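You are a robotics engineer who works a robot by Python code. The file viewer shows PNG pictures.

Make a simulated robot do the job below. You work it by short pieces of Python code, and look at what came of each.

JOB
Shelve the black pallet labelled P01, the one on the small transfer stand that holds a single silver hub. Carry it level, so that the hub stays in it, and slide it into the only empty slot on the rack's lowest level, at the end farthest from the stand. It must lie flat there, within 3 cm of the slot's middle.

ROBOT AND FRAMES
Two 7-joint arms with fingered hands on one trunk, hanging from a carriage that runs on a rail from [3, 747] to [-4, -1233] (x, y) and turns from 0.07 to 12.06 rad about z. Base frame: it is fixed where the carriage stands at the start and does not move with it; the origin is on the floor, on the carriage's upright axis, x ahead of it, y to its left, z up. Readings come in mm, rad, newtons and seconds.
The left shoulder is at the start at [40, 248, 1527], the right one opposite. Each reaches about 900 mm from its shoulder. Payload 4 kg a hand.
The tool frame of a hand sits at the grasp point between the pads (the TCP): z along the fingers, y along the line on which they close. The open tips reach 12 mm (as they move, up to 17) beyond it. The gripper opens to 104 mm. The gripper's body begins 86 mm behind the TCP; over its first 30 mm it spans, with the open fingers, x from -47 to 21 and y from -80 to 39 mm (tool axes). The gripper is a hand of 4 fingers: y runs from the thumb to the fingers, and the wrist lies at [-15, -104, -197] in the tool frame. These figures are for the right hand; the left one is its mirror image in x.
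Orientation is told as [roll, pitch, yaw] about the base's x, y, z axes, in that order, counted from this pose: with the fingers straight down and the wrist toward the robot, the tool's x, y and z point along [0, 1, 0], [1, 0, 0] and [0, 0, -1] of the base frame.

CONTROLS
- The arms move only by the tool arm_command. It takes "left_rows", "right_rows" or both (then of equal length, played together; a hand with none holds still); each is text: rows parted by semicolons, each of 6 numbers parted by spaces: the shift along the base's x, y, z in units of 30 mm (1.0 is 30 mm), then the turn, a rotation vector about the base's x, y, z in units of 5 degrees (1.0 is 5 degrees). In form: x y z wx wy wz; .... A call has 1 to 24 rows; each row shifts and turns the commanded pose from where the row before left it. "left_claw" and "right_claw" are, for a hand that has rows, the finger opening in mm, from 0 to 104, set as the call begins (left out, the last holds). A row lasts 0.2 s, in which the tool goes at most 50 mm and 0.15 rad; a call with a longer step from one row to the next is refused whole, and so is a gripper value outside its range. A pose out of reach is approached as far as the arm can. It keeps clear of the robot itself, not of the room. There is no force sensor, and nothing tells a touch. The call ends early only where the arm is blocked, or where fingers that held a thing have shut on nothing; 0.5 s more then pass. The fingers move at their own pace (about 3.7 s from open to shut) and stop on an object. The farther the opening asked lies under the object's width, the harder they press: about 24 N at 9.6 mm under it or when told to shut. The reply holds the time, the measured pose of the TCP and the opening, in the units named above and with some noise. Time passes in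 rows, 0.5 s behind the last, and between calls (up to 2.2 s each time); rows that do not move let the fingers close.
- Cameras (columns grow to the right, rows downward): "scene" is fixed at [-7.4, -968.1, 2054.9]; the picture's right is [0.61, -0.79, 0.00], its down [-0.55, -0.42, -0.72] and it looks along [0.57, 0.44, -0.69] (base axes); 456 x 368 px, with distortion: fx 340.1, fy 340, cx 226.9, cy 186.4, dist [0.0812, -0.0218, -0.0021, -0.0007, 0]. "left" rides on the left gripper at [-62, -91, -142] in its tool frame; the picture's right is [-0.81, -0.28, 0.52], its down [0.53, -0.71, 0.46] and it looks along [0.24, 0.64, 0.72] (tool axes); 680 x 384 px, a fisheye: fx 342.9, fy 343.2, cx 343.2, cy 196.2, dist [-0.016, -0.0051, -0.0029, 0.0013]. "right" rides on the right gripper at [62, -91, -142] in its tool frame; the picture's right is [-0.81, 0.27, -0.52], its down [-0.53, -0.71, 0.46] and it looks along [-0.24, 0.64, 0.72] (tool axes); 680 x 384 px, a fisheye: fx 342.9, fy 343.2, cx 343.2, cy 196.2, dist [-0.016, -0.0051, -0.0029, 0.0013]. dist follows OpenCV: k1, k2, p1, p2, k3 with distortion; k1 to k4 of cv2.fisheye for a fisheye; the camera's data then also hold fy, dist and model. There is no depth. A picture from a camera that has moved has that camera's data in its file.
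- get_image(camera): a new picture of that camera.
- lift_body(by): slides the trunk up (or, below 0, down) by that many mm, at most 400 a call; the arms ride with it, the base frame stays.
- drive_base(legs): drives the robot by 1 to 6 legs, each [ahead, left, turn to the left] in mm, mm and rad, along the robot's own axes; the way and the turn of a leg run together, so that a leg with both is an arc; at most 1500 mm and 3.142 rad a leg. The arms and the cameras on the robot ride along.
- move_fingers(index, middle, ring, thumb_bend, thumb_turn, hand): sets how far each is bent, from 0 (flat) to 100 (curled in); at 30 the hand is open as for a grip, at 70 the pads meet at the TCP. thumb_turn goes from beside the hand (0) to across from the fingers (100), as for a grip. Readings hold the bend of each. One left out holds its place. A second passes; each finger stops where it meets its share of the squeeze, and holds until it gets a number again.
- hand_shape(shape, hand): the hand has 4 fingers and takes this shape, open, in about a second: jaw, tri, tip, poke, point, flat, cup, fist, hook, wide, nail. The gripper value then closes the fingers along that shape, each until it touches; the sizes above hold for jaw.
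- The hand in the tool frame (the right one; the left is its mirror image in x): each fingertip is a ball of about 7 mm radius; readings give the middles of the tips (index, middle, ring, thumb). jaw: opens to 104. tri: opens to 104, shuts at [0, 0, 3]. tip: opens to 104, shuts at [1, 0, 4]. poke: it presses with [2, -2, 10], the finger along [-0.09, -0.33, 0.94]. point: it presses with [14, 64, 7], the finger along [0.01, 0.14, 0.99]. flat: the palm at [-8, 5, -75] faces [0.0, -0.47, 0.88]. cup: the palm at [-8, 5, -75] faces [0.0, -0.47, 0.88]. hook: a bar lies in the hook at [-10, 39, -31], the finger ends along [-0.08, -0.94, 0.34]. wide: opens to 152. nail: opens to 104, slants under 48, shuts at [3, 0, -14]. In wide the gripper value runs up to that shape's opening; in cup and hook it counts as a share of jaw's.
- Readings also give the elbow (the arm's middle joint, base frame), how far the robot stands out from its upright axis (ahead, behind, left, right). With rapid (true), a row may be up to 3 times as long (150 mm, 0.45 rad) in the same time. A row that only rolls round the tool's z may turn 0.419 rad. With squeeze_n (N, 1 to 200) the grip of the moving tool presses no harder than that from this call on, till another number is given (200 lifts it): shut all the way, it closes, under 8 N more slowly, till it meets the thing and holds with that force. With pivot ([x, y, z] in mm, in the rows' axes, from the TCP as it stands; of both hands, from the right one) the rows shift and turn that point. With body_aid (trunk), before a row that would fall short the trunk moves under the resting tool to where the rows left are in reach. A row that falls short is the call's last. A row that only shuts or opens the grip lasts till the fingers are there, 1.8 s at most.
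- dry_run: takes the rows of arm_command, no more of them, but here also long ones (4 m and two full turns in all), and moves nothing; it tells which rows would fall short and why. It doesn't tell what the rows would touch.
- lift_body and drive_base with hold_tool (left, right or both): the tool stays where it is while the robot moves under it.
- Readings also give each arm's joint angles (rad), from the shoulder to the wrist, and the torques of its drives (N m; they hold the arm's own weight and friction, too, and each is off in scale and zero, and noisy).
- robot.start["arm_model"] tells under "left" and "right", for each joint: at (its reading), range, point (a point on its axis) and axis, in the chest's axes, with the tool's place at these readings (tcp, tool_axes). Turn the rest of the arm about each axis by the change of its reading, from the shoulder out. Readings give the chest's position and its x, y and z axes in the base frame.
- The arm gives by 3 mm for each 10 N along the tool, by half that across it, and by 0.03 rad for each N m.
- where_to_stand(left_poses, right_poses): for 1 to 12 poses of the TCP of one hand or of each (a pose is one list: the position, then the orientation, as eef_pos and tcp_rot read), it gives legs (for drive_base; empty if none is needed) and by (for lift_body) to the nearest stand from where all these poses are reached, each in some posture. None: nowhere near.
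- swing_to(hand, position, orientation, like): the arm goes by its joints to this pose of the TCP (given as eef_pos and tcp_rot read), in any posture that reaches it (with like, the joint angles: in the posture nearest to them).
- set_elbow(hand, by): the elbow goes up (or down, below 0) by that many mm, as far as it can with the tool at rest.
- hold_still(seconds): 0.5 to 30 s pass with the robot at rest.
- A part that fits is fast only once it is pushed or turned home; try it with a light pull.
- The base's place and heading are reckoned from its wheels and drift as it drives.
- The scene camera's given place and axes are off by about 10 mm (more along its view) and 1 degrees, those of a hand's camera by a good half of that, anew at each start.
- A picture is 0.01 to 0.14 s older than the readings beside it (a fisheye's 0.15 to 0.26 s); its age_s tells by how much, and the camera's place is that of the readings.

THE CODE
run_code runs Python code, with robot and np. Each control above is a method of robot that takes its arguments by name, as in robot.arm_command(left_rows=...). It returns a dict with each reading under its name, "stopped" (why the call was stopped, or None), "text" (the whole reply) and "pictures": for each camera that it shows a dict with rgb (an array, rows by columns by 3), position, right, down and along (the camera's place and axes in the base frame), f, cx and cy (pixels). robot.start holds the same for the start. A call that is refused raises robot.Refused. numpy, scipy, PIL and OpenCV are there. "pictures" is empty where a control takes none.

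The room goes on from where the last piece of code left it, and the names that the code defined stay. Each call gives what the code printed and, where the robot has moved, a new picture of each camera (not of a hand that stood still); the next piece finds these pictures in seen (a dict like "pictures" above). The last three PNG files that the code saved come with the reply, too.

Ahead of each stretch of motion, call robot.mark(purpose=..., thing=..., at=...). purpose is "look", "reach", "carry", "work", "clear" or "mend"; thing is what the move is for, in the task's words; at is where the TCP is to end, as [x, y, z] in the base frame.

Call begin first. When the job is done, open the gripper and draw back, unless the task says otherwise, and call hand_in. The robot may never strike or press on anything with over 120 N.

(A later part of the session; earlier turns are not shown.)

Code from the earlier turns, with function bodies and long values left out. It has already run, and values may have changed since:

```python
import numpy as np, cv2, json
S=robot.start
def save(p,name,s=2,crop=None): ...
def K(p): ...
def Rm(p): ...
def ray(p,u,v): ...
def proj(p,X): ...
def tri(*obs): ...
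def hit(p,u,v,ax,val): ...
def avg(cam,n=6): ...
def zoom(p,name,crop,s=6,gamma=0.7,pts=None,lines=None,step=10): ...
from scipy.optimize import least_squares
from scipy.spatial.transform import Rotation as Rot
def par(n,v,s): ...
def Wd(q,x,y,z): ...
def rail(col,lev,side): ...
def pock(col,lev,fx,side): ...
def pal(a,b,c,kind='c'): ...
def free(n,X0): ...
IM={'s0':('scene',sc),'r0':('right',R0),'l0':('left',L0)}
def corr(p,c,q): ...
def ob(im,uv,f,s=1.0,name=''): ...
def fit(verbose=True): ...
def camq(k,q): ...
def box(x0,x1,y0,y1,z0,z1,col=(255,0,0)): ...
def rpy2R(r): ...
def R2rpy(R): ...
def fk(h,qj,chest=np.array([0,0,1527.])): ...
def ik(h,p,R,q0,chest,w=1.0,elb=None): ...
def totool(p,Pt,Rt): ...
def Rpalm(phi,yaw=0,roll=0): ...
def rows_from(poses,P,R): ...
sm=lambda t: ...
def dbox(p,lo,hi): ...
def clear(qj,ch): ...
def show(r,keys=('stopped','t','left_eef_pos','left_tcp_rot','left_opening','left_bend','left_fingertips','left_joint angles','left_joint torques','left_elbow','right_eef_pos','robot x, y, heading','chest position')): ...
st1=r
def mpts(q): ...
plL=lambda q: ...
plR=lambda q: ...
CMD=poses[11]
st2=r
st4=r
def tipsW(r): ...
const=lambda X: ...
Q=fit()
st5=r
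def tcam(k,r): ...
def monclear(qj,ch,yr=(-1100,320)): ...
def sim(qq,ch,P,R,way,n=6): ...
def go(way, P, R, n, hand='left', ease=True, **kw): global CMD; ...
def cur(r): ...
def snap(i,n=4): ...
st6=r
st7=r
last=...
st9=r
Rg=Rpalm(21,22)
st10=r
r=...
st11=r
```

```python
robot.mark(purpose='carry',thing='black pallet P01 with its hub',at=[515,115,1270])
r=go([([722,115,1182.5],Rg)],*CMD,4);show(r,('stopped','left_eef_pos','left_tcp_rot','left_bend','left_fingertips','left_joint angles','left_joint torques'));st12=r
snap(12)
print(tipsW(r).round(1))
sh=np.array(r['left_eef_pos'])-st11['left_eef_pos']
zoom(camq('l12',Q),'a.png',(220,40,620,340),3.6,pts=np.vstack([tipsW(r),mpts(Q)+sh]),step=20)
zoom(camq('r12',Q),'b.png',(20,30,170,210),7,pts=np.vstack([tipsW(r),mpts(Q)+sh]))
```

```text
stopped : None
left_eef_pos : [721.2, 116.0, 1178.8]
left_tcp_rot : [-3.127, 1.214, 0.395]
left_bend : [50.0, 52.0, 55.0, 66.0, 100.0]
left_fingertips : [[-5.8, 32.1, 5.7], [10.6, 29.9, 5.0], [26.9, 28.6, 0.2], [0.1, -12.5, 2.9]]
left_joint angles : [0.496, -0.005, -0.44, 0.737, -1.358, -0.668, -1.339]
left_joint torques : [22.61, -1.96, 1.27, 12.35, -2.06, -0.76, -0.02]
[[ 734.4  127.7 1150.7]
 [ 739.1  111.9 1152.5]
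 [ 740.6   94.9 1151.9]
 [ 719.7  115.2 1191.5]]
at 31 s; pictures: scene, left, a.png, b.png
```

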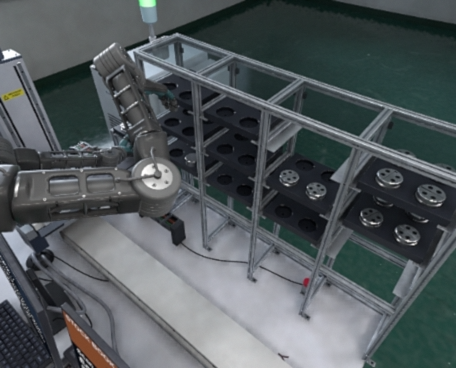

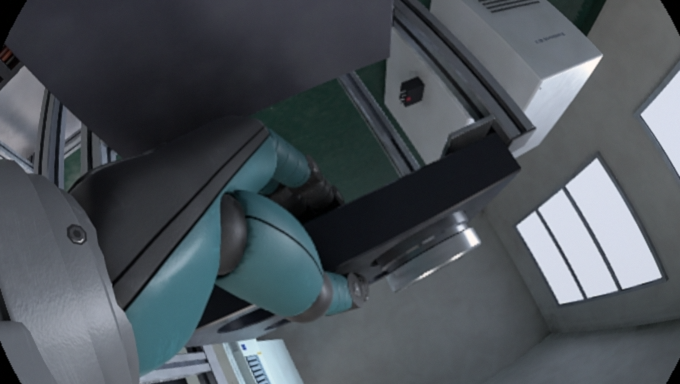

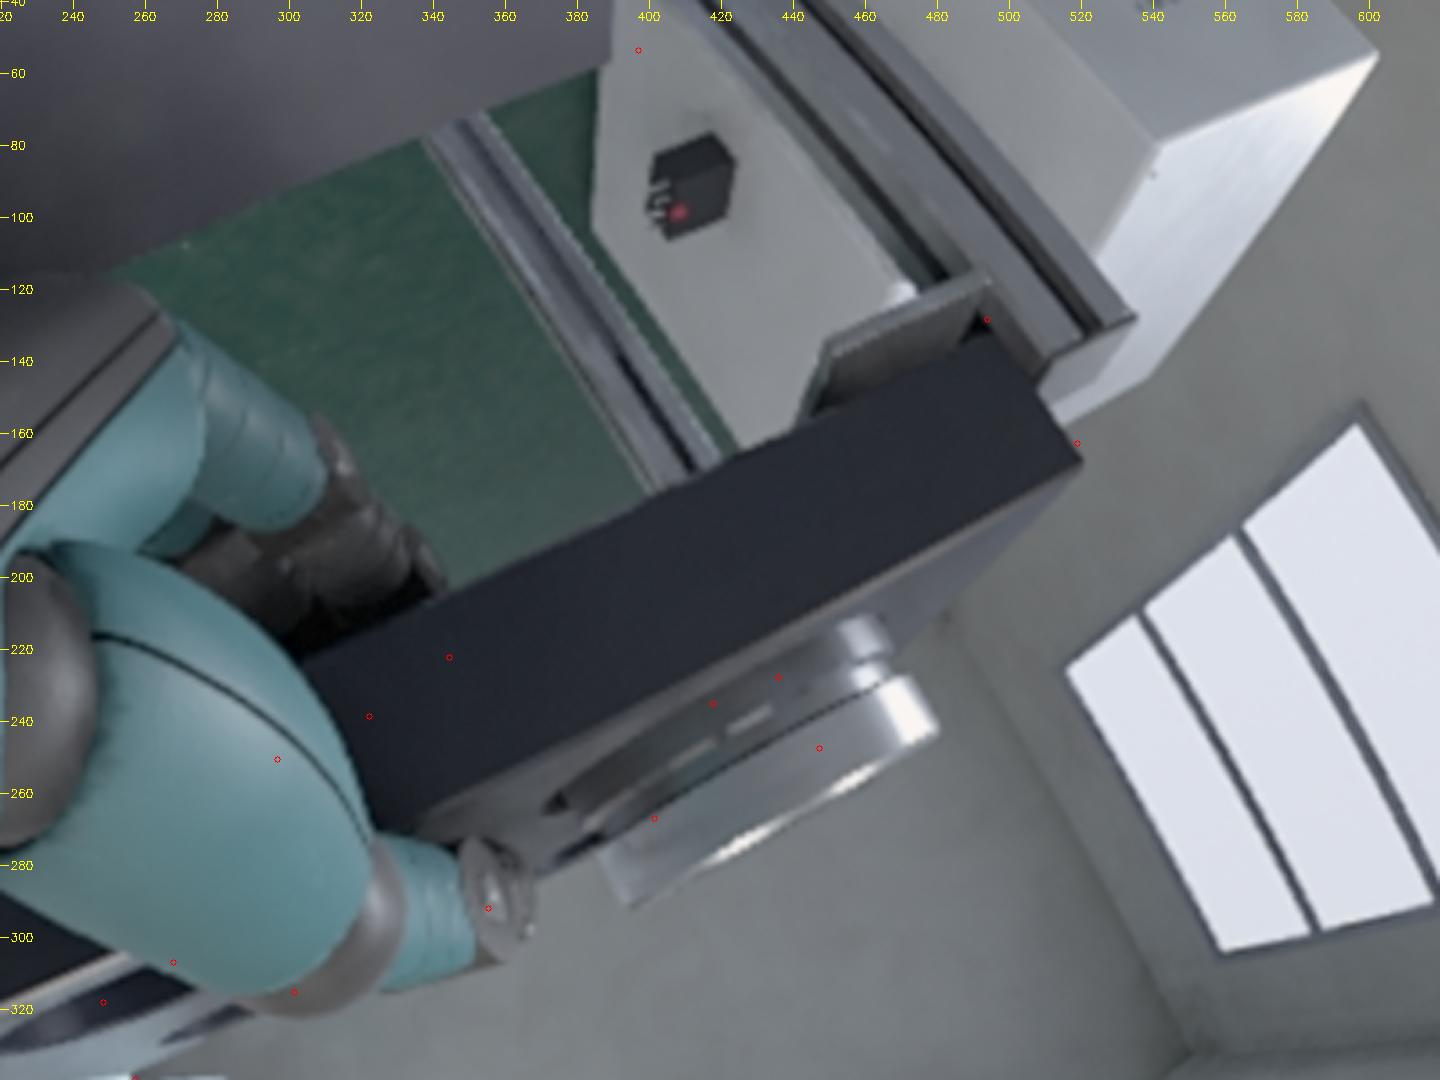

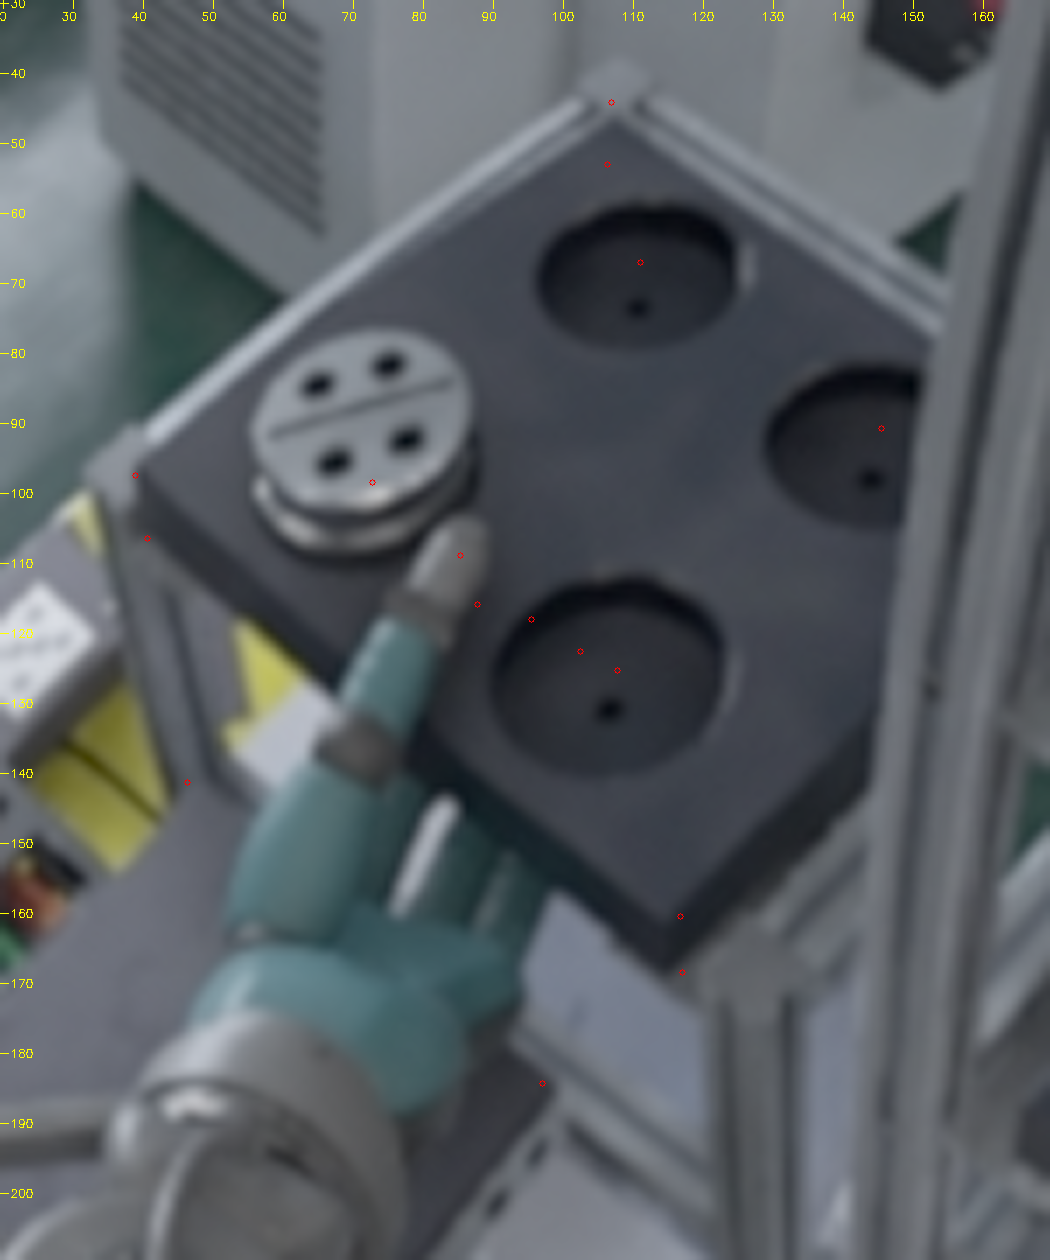

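```python
def dot(k,uv,rad=2.6):
    g=cv2.GaussianBlur(np.asarray(IM[k][1]['rgb'],float).mean(2),(0,0),0.6);u,v=uv
    for it in range(6):
        yy,xx=np.mgrid[int(v)-5:int(v)+7,int(u)-5:int(u)+7];m=np.hypot(xx-u,yy-v)<=rad
        a=g[yy,xx];w=np.maximum(np.percentile(a[m],70)-a,0)*m;u,v=(w*xx).sum()/w.sum(),(w*yy).sum()/w.sum()
    return u,v
def trid(*o): return tri(*[(camq(k,Q),*dot(k,uv)) for k,uv in o])
print(trid(('r0',(172.5,129)),('r1',(109.3,85.3)),('r4',(109,131.7))),trid(('r0',(212,89.5)),('r1',(153,51.5)),('r4',(145,97.3))),trid(('r0',(166.5,59.7)),('r1',(115.5,27.7)),('r4',(111.3,73.7))))
c=camq('r11',Q);C0=np.array([Q['X']-0.5,Q['Y']+1,Q['Z']-Q['T']])
FE={n:hit(c,*dot('r11',uv),2,z)-C0 for n,uv,z in [('FR',(108.3,131.7),1161.5),('BR',(144.8,97.5),1161.5),('BL',(111,73.7),1161.5),('h1',(65.7,86.7),1193.7),('h2',(75.7,83.5),1193.7),('h3',(78.7,94.3),1193.7),('h4',(68.5,97.7),1193.7)]}
for n,(a,b,z) in dict(cFLt=(-1,1,1),cFLb=(-1,1,0),cFRt=(-1,-1,1),cFRb=(-1,-1,0),cBLt=(1,1,1),cBRt=(1,-1,1),cBLb=(1,1,0),cBRb=(1,-1,0)).items(): FE[n]=np.array([a*Q['D']/2,b*Q['W']/2,z*Q['T']])
print({k:v.round(1).tolist() for k,v in FE.items()})
def ppose(obs,x0,edges=()):
    cams={k:camq(k,Q) for k in set([o[0] for o in obs]+[e[0] for e in edges])}
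    def f(x):
        R=Rot.from_euler('xyz',x[3:],degrees=True).as_matrix()
        out=[(proj(cams[k],x[:3]+R@FE[n])[0]-uv)/s for k,n,uv,s in obs]
        for k,n1,n2,uv,s in edges:
            o,d=ray(cams[k],*uv);nn=np.cross(x[:3]+R@FE[n1]-o,x[:3]+R@FE[n2]-o);out.append([343*(nn@d)/np.linalg.norm(nn)/s])
        return np.concatenate(out)
    r=least_squares(f,x0);sd=np.sqrt(np.diag(np.linalg.inv(r.jac.T@r.jac)))
    print('pose',r.x.round(1),'sd',sd.round(1),'rms',np.sqrt((r.fun**2).mean()).round(2));return r.x
def autod(k,x,names=('FR','BR','BL','h1','h2','h3','h4')):
    R=Rot.from_euler('xyz',x[3:],degrees=True).as_matrix();c=camq(k,Q)
    return [(k,n,np.array(dot(k,proj(c,x[:3]+R@FE[n])[0])),0.25) for n in names]
def ppts(x): return x[:3]+np.array(list(FE.values()))@Rot.from_euler('xyz',x[3:],degrees=True).as_matrix().T
x11=ppose(autod('r11',np.r_[C0,0,0,0])+[('l11','cFLt',(519.5,164.3),1),('l11','cFLb',(495,129),1)],np.r_[C0,0,0,0])
g=np.r_[C0+[-1,0,4],0,2.5,0]
x12=ppose(autod('r12',g)+[('l12','cFLt',(520.7,167.7),1),('l12','cFLb',(495,132.5),1)],g)
def wrench_cols(r,p):
    P,R,pts,axs=fk('left',r['left_joint angles'],np.array(r['chest position']))
    return np.array([np.cross(p-pts[i],[0,0,1.])@axs[i]/1000 for i in range(7)])
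print('lever',wrench_cols(st12,np.array([765,120,1160])).round(3),'dtau',(np.array(st12['left_joint torques'])-st9['left_joint torques']).round(2))
```

```text
(array([ 733.3,   68.7, 1156.6]), [0.4, 0.6, 0.6]) (array([ 831.3,   68.4, 1157.7]), [0.4, 0.6, 0.5]) (array([ 833.4,  162.6, 1155.6]), [0.5, 0.6, 0.7])
{'FR': [-49.5, -45.4, 11.2], 'BR': [48.4, -45.8, 11.2], 'BL': [49.5, 46.5, 11.2], 'h1': [-49.9, 66.1, 43.4], 'h2': [-33.2, 56.7, 43.4], 'h3': [-46.1, 33.6, 43.4], 'h4': [-62.6, 42.9, 43.4], 'cFLt': [-88.2, 101.4, 22.7], 'cFLb': [-88.2, 101.4, 0.0], 'cFRt': [-88.2, -101.4, 22.7], 'cFRb': [-88.2, -101.4, 0.0], 'cBLt': [88.2, 101.4, 22.7], 'cBRt': [88.2, -101.4, 22.7], 'cBLb': [88.2, 101.4, 0.0], 'cBRb': [88.2, -101.4, 0.0]}
pose [7.7910e+02 1.1290e+02 1.1509e+03 3.0000e-01 2.0000e-01 2.0000e-01] sd [0.5 0.6 0.8 0.4 0.3 0.2] rms 0.33
pose [ 7.7410e+02  1.1230e+02  1.1548e+03  1.0000e-01  2.1000e+00 -8.0000e-01] sd [0.5 0.6 0.7 0.4 0.3 0.2] rms 0.63
lever [ 0.725 -0.007 -0.     0.491 -0.159 -0.062 -0.001] dtau [ 6.61 -1.14 -0.64  5.83 -1.37 -0.2   0.07]
at 31 s; pictures: none, as the robot has not moved
```

```python
np.set_printoptions(suppress=True)
def rot(R,x=0,y=0,z=0): return Rot.from_euler('xyz',[x,y,z],degrees=True).as_matrix()@R
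R1=rot(Rg,y=-4)
r=go([([720,115,1194],R1)],*CMD,5);show(r,('stopped','left_eef_pos','left_tcp_rot','left_bend','left_fingertips','left_joint angles','left_joint torques'));st13=r
snap(13)
g=x12+np.r_[-2,0,14,0,-1.5,0]
zoom(camq('l13',Q),'a.png',(220,40,620,340),3.6,pts=ppts(g),step=20)
zoom(camq('r13',Q),'b.png',(20,30,170,210),7,pts=ppts(g))
```

```text
stopped : None
left_eef_pos : [719.7, 113.7, 1189.8]
left_tcp_rot : [3.089, 1.16, 0.33]
left_bend : [47.0, 50.0, 54.0, 75.0, 100.0]
left_fingertips : [[-5.7, 35.4, 6.2], [12.7, 31.9, 5.0], [27.5, 27.7, 0.9], [-2.1, -10.6, 5.6]]
left_joint angles : [0.485, 0.009, -0.468, 0.761, -1.408, -0.684, -1.26]
left_joint torques : [24.18, -0.67, 1.81, 11.81, -2.45, -1.16, 0.06]
at 32 s; pictures: scene, left, a.png, b.png
```

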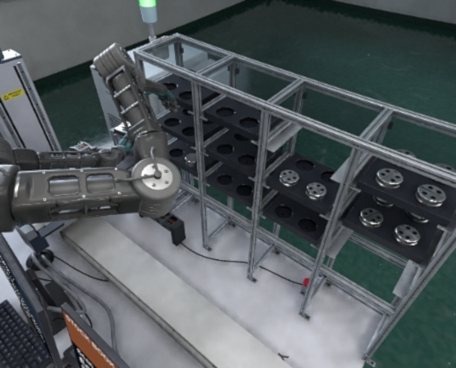

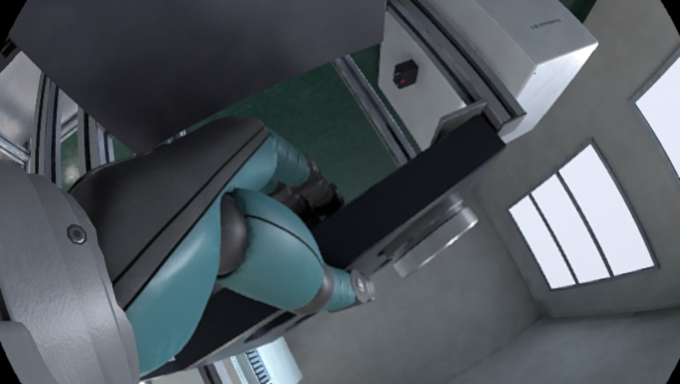

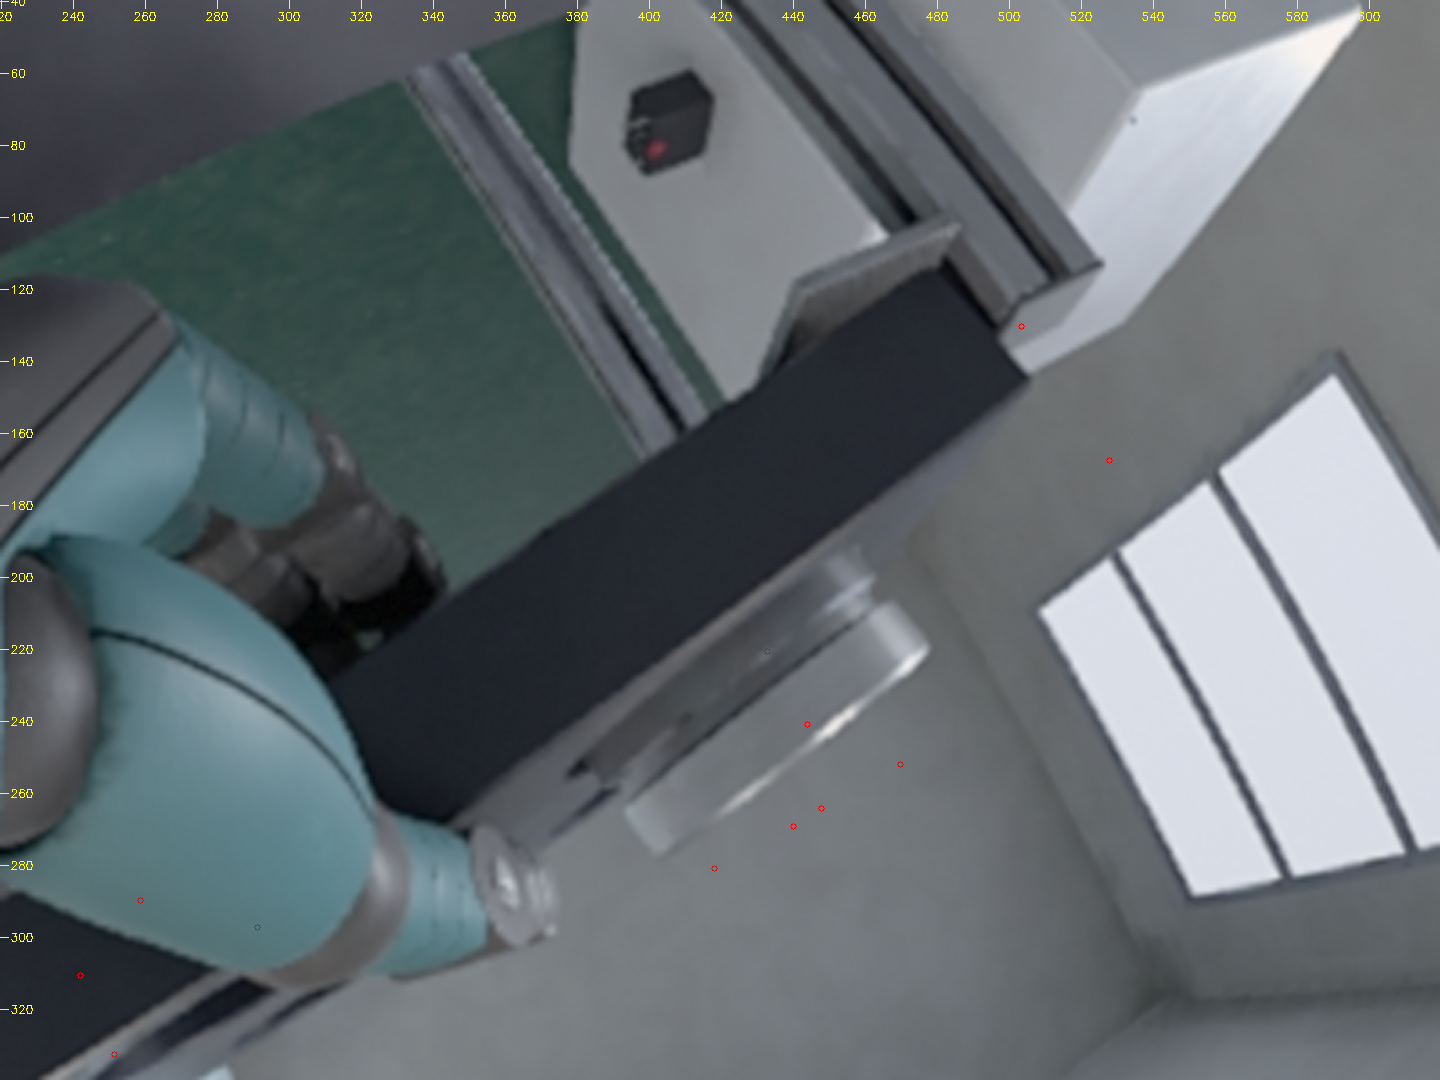

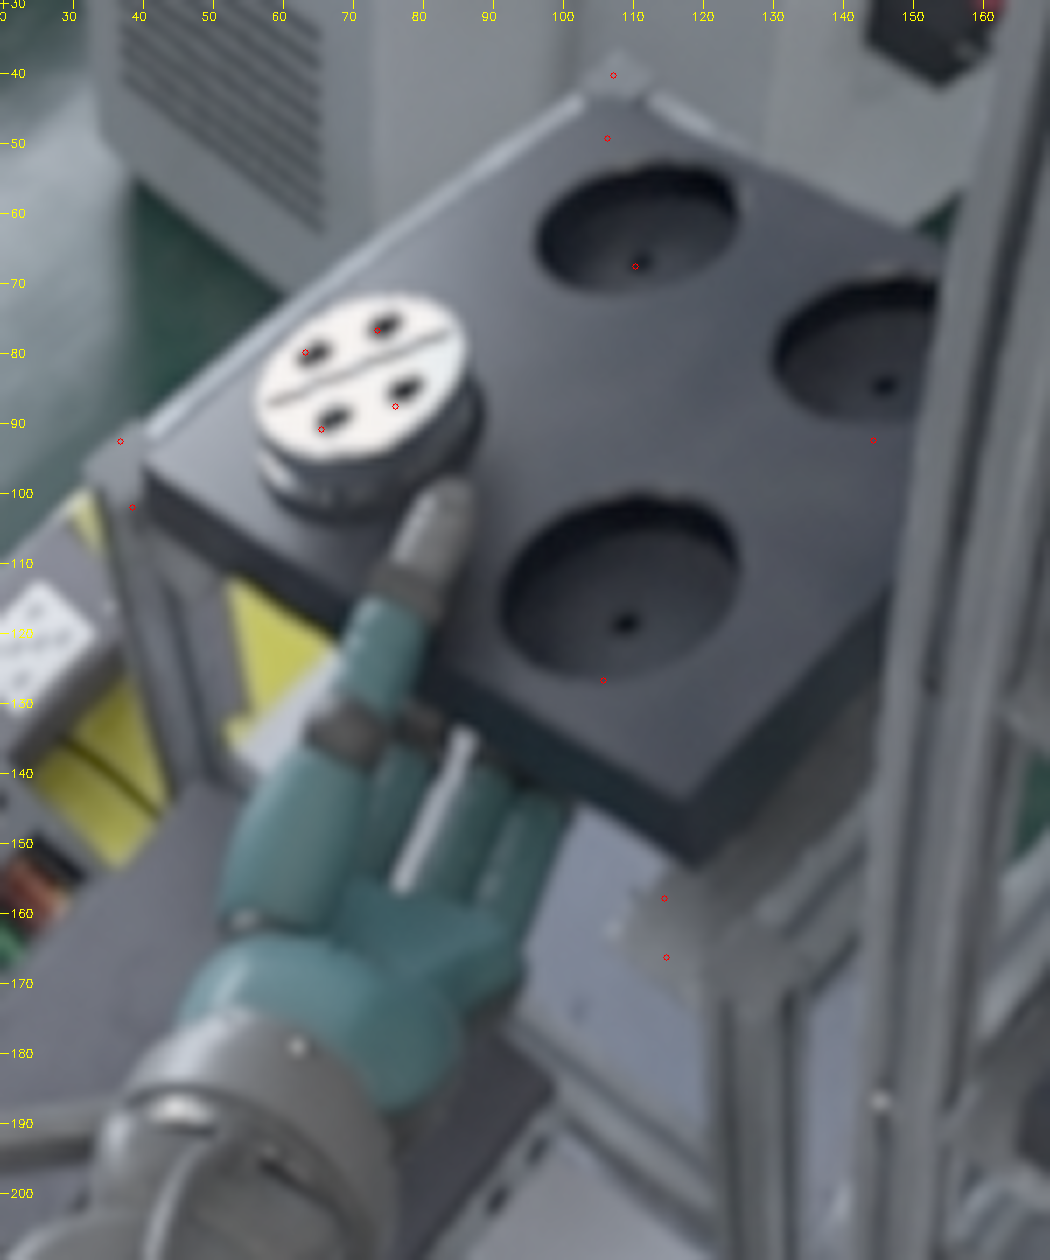

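```python
for n,uv in [('FR',(108.3,131.7)),('BR',(144.8,97.5)),('BL',(111,73.7))]: FE[n]=hit(camq('r11',Q),*dot('r11',uv),2,1159)-C0
def mand(k,d): return [(k,n,np.array(dot(k,uv)),0.25) for n,uv in d.items()]
x13=ppose(mand('r13',dict(FR=(109,118.5),BR=(146,84.5),BL=(111,67),h1=(64.5,80),h2=(74.5,76),h3=(77.5,85),h4=(67.3,89.2)))+[('l13','cFLt',(506,144.7),1),('l13','cFLb',(479.5,111.5),1),('r13','cFRt',(118.5,144.5),.7),('r13','cFRb',(119.7,153.5),.7)],g,[('l13','cFLt','cFRt',(345,268),1),('l13','cFLt','cFRt',(235,338),1)])
print(dict(zip(FE,ppts(x13).round(1).tolist())))
print(tipsW(st13).round(1))
# gravity model of the unloaded arm from free poses
free_=[S,st1,st2,st4,st5,st6,st7,st9]
def grav(r,m):
    P,R,pts,axs=fk('left',r['left_joint angles'],np.array(r['chest position']))
    ms=[(m[0],0.5*(pts[1]+pts[3]),3),(m[1],pts[3],3),(m[2],pts[5],4),(m[3],pts[5]+R@m[4:7],7)]
    return np.array([sum(mm*np.cross(c-pts[i],[0,0,1.])@axs[i]/1000 for mm,c,k in ms if i<k) for i in range(7)])+m[7:14]
sg=np.array([.6,.6,.25,.3,.08,.08,.04])
m0=np.r_[10,10,10,6,0,70,90,np.zeros(7)]
mg=least_squares(lambda m:np.concatenate([((grav(r,m)-r['left_joint torques'])/sg) for r in free_]+[(m-m0)/np.r_[20,20,20,10,30,50,50,sg]]),m0).x
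print(mg.round(2))
for r in free_: print((r['left_joint torques']-grav(r,mg)).round(2))
for r in (st10,st11,st12,st13): print('L',(r['left_joint torques']-grav(r,mg)).round(2))
R13=Rot.from_euler('xyz',x13[3:],degrees=True).as_matrix()
for f in (0,0.16,0.3,0.45):
    c=x13[:3]+R13@((1-f)*np.array([0,0,10.7])+f*np.array([-49,48,25]));print(f,c.round(),(11*wrench_cols(st13,c)).round(2))
```

```text
pose [ 782.3  115.  1169.    -8.9    0.2    1.3] sd [0.3 0.4 0.4 0.2 0.2 0.2] rms 1.19
{'FR': [735.2, 71.8, 1184.5], 'BR': [833.4, 73.6, 1184.3], 'BL': [832.5, 165.2, 1170.0], 'h1': [730.9, 185.9, 1201.8], 'h2': [747.8, 177.0, 1203.2], 'h3': [735.4, 153.9, 1206.8], 'h4': [718.7, 162.7, 1205.4], 'cFLt': [691.9, 216.7, 1176.1], 'cFLb': [691.9, 213.2, 1153.6], 'cFRt': [696.5, 16.4, 1207.3], 'cFRb': [696.5, 12.9, 1184.9], 'cBLt': [868.1, 220.6, 1175.6], 'cBRt': [872.7, 20.3, 1206.9], 'cBLb': [868.2, 217.1, 1153.2], 'cBRb': [872.7, 16.8, 1184.4]}
[[ 736.2  125.7 1159.7]
 [ 740.7  107.8 1162.8]
 [ 741.1   92.  1165.3]
 [ 719.7  116.2 1201.7]]
[15.64 21.26 12.37  8.62 -7.2  75.56 88.4   0.15  0.03  0.17 -0.   -0.07
 -0.01 -0.03]
[ 0.3  -0.43  0.07 -0.19 -0.03 -0.03 -0.  ]
[-0.07 -0.01 -0.1   0.   -0.02  0.   -0.  ]
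[ 0.89  0.46  0.11  0.04 -0.04 -0.04  0.01]
[-0.32 -0.12  0.09  0.17  0.05  0.02 -0.02]
[ 0.13  0.03  0.   -0.03 -0.02 -0.03  0.03]
[-0.6   0.27 -0.02  0.03 -0.01  0.01 -0.01]
[-0.07 -0.33  0.18  0.02  0.07  0.07 -0.02]
[-0.11  0.14 -0.17 -0.06 -0.07 -0.03  0.01]
L [-2.19 -0.19 -0.03 -1.18  0.45  0.34 -0.02]
L [-3.01  0.23 -0.03 -1.54  0.6   0.47  0.2 ]
L [ 6.29  0.    0.1   5.25 -1.38 -0.51  0.07]
L [ 8.01  1.22  0.48  4.72 -1.76 -0.87  0.15]
0 [ 782.  117. 1180.] [ 8.17 -0.1   0.13  5.56 -1.83 -0.87  0.06]
0.16 [ 774.  124. 1181.] [ 8.08 -0.03  0.09  5.45 -1.88 -0.88 -0.05]
0.3 [ 767.  131. 1182.] [ 8.    0.04  0.05  5.35 -1.92 -0.89 -0.14]
0.45 [ 760.  138. 1183.] [ 7.92  0.11  0.01  5.25 -1.96 -0.9  -0.24]
at 32 s; pictures: none, as the robot has not moved
```

```python
robot.mark(purpose='mend',thing='grip on pallet P01: fingers under its centre of mass',at=[715,115,1176])
r=go([([716,115,1188],rot(Rg,y=-2.5)),([715,115,1176],Rg)],*CMD,6);show(r,('stopped','left_eef_pos','left_bend','left_fingertips','left_joint torques'));print((r['left_joint torques']-grav(r,mg)).round(2))
r=robot.move_fingers(index=39,middle=41,ring=44,hand='left');show(r,('left_bend','left_fingertips'))
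r=robot.hold_still(seconds=0.5);show(r,('stopped','left_eef_pos','left_tcp_rot','left_bend','left_fingertips'));print((r['left_joint torques']-grav(r,mg)).round(2));st14=r
snap(14);print(tipsW(r).round(1))
g=np.r_[C0+[-3,1,0],0,0,0]
zoom(camq('l14',Q),'a.png',(220,40,620,340),3.6,pts=ppts(g),step=20)
zoom(camq('r14',Q),'b.png',(20,30,170,210),7,pts=ppts(g))
```

```text
stopped : None
left_eef_pos : [714.2, 116.3, 1174.8]
left_bend : [49.0, 51.0, 54.0, 74.0, 100.0]
left_fingertips : [[-5.9, 32.3, 6.4], [11.9, 31.8, 5.1], [29.2, 28.2, 0.1], [-0.5, -8.9, 4.1]]
left_joint torques : [22.43, -3.14, 0.47, 11.86, -2.17, -0.68, 0.03]
[ 6.37 -1.18 -0.74  4.8  -1.48 -0.41  0.12]
left_bend : [39.0, 41.0, 44.0, 75.0, 100.0]
left_fingertips : [[-5.7, 47.3, 4.0], [10.3, 45.0, 4.1], [26.8, 42.3, 0.4], [-0.5, -9.3, 3.9]]
stopped : None
left_eef_pos : [715.6, 115.1, 1175.5]
left_tcp_rot : [3.14, 1.207, 0.378]
left_bend : [39.0, 41.0, 44.0, 75.0, 100.0]
left_fingertips : [[-5.7, 47.3, 4.0], [10.3, 45.0, 4.1], [26.8, 42.3, 0.4], [-0.5, -9.3, 3.9]]
[-0.53  0.37 -0.18 -0.12 -0.02  0.01  0.  ]
[[ 732.6  128.  1132.7]
 [ 737.9  112.9 1134.9]
 [ 739.9   95.9 1136.1]
 [ 715.7  115.7 1185.6]]
at 36 s; pictures: scene, left, a.png, b.png
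```

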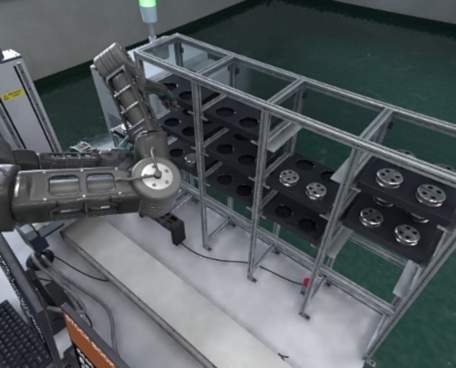

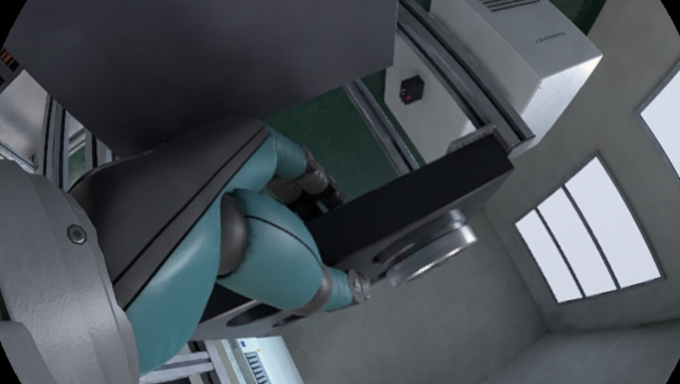

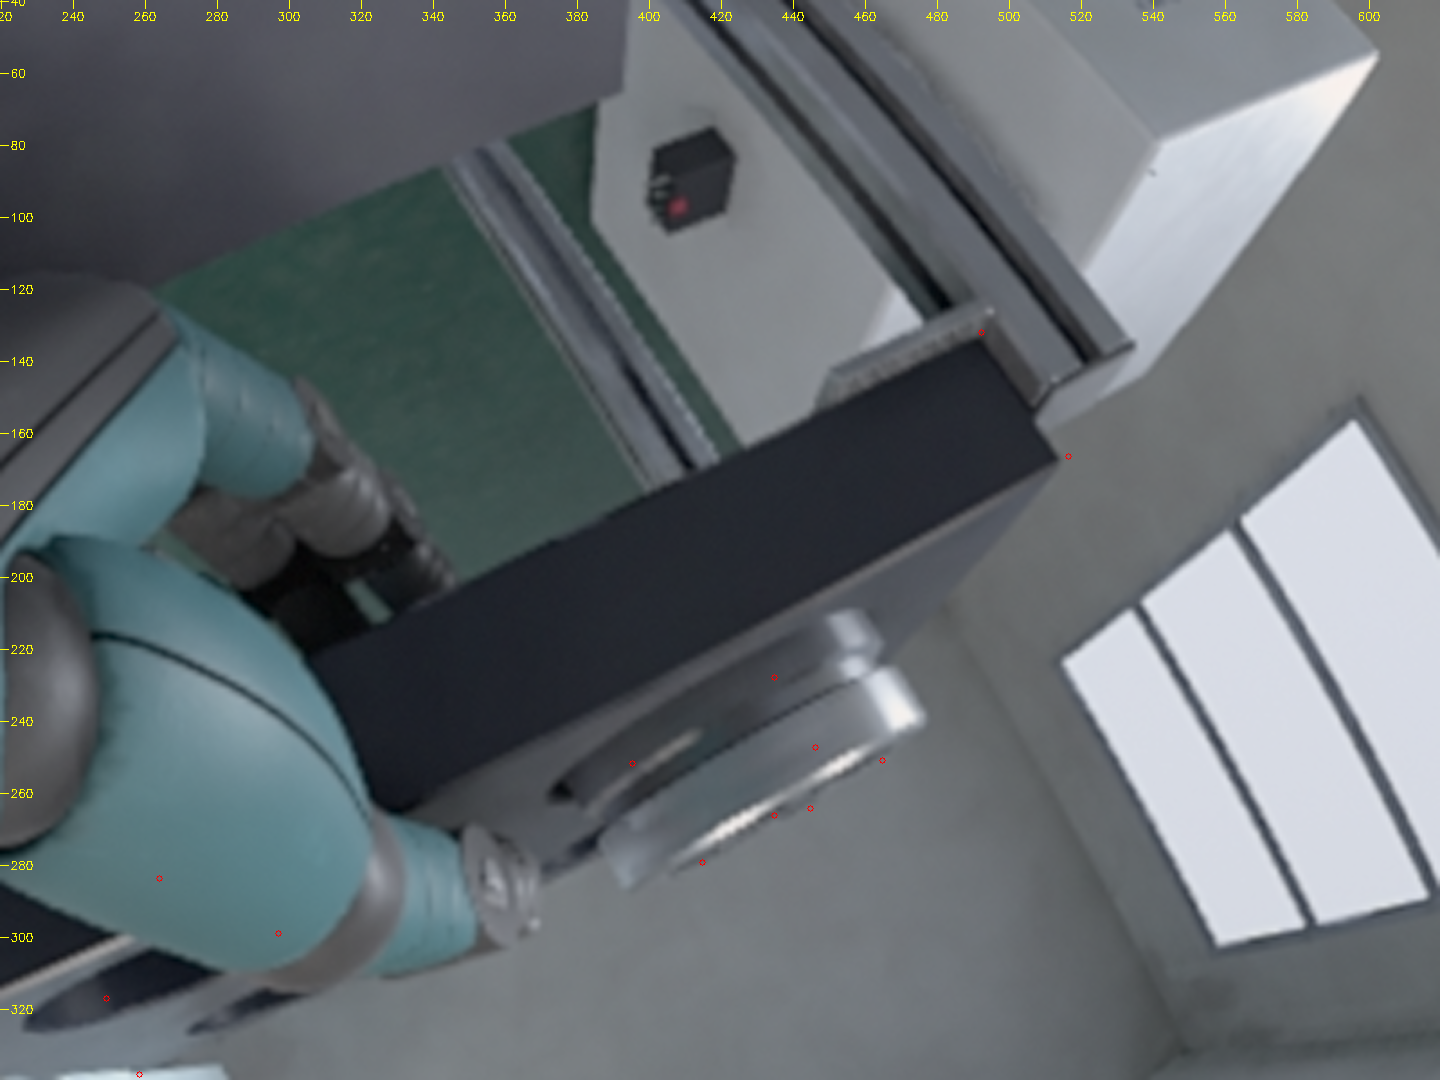

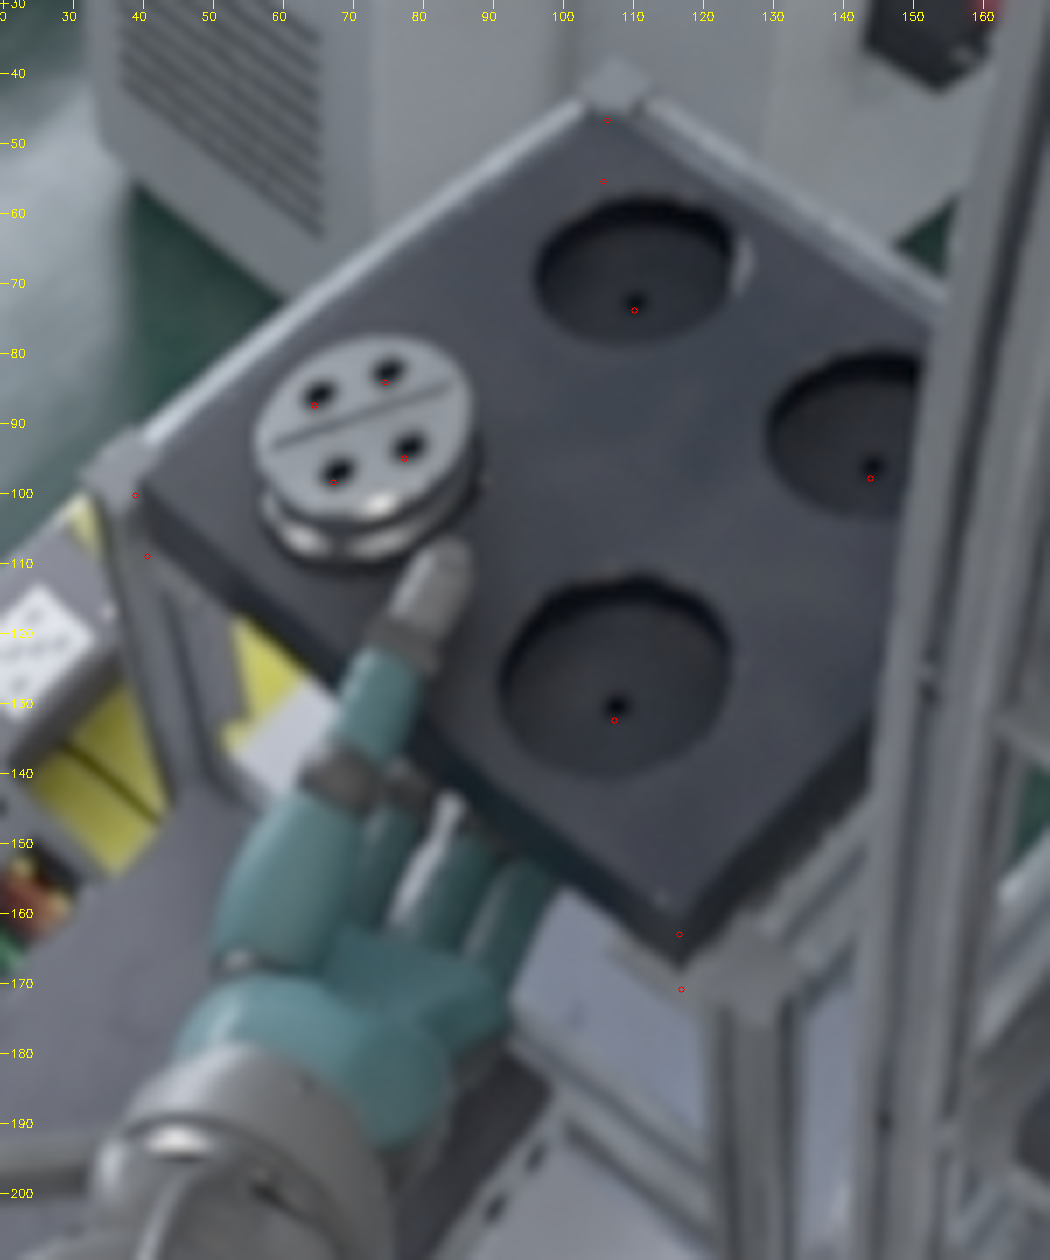

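```python
x14=ppose(autod('r14',g+[2,2,0,0,0,0])+[('l14','cFLt',(514,167),1),('l14','cFLb',(491,133),1)],g)
def Rgrip(phi,yaw,roll): return Rot.from_euler('xz',[roll,yaw],degrees=True).as_matrix()@Rpalm(phi)
def ftip(i,b):
    y=np.interp(b,[30,40,70],[[58.1,46,7],[59,46.3,7],[59.8,47.3,8]][i])
    z=np.interp(b,[30,40,50,70],[[2.8,4.5,6.2,4],[4,4.5,5.3,4],[-.3,.4,.9,0]][i])
    return np.array([[-5.9,10.8,27.3][i],y,z])
TH=np.array([0,-8.5,3.7])
for phi,yaw,roll in [(21,16,13),(22,16,14)]:
    R=Rgrip(phi,yaw,roll);th=R@TH
    P=np.array([x14[0]-88+38-th[0],x14[1]+6-th[1],1180.])
    bs=[];
    for i in range(3):
        B=np.linspace(35,65,301);zz=np.array([(R@ftip(i,b))[2] for b in B]);b=np.interp(th[2]-36.2-1,zz,B);bs.append(b.round(1))
    print(phi,yaw,roll,'P',P.round(1),'thumb',(P+th).round(1),'bend',bs,[(P+R@ftip(i,bs[i])-x14[:3]).round(1).tolist() for i in range(3)])
    print(' open tips z',(P+np.array(st14['left_fingertips'])@R.T)[:,2].round(1),'back',[(P+R@np.array(c)).round().tolist() for c in ([30,38,-80],[38,33,-82],[11,39,-86],[40,5,-112])])
    sim(np.array(st14['left_joint angles']),np.array(st14['chest position']),*cur(st14),[(P,R)])
```

```text
pose [ 779.9  115.9 1150.1   -0.4    0.1    0.2] sd [0.5 0.6 0.7 0.4 0.3 0.2] rms 0.59
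21 16 13 P [ 729.   123.8 1180. ] thumb [ 729.9  121.9 1189. ] bend [np.float64(48.7), np.float64(52.2), np.float64(57.5)] [[-37.1, 24.9, 1.8], [-34.6, 7.8, 1.7], [-36.1, -10.3, 1.8]]
 open tips z [1139.7 1138.2 1135.6 1189.9] back [[674.0, 93.0, 1111.0], [673.0, 83.0, 1113.0], [664.0, 110.0, 1112.0], [638.0, 68.0, 1127.0]]
[ 728.97660423  123.80589542 1180.        ] [ 0.5   0.04 -0.48  0.74 -1.37 -0.62 -1.52] 0.0 [ 219.  128. 1363.] mon 122 (10, 'kn2') (68, 'fa0.1')
22 16 14 P [ 729.1  124.  1180. ] thumb [ 729.9  121.9 1189. ] bend [np.float64(48.2), np.float64(52.0), np.float64(57.6)] [[-36.5, 25.9, 1.7], [-34.1, 8.6, 1.7], [-35.8, -9.6, 1.7]]
 open tips z [1140.3 1138.5 1135.6 1189.9] back [[675.0, 95.0, 1109.0], [674.0, 85.0, 1111.0], [665.0, 112.0, 1111.0], [639.0, 69.0, 1125.0]]
[ 729.08833236  124.0028782  1180.        ] [ 0.51  0.05 -0.5   0.71 -1.4  -0.63 -1.48] 0.0 [ 222.  128. 1365.] mon 122 (9, 'kn2') (68, 'fa0.1')
at 36 s; pictures: none, as the robot has not moved
```

```python
Rg=Rgrip(21,16,13.5)
robot.mark(purpose='reach',thing='black pallet P01, by its front edge',at=[729,124,1180])
r=go([([728.5,124,1180],Rg)],*CMD,5);show(r,('stopped','left_eef_pos','left_tcp_rot','left_fingertips'));print((r['left_joint torques']-grav(r,mg)).round(2))
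if r['stopped'] is None:
    r=robot.move_fingers(index=57,middle=59.5,ring=63,hand='left');show(r,('stopped','left_eef_pos','left_bend','left_fingertips'))
    r=robot.hold_still(seconds=0.7);show(r,('stopped','left_eef_pos','left_tcp_rot','left_bend','left_fingertips'));print((r['left_joint torques']-grav(r,mg)).round(2))
st15=r;snap(15);print(tipsW(r).round(1))
g=x14+[0,0,4,0,2,0]
zoom(camq('l15',Q),'a.png',(220,40,620,340),3.6,pts=ppts(g),step=20)
zoom(camq('r15',Q),'b.png',(20,30,170,210),7,pts=ppts(g))
```

```text
stopped : None
left_eef_pos : [729.6, 123.8, 1180.2]
left_tcp_rot : [-2.556, 1.137, 0.821]
left_fingertips : [[-5.7, 47.3, 4.0], [10.3, 45.0, 4.1], [26.8, 42.3, 0.4], [-0.5, -9.3, 3.9]]
[-0.65  0.16 -0.25  0.3   0.01  0.06 -0.01]
stopped : None
left_eef_pos : [729.4, 124.4, 1176.5]
left_bend : [51.0, 53.0, 59.0, 72.0, 100.0]
left_fingertips : [[-8.3, 32.4, 3.8], [12.0, 28.6, 4.7], [28.2, 22.5, 1.4], [0.8, -11.8, 3.3]]
stopped : None
left_eef_pos : [729.4, 124.3, 1176.5]
left_tcp_rot : [-2.525, 1.15, 0.849]
left_bend : [51.0, 53.0, 58.0, 72.0, 100.0]
left_fingertips : [[-8.3, 32.4, 3.8], [12.0, 28.6, 4.7], [28.2, 22.5, 1.4], [0.8, -11.8, 3.3]]
[ 8.03  0.07  0.2   5.52 -1.65 -0.76  0.07]
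[[ 739.5  142.7 1150.2]
 [ 744.6  122.7 1149.1]
 [ 744.2  105.1 1149.8]
 [ 729.5  120.5 1188.2]]
at 39 s; pictures: scene, left, a.png, b.png
```

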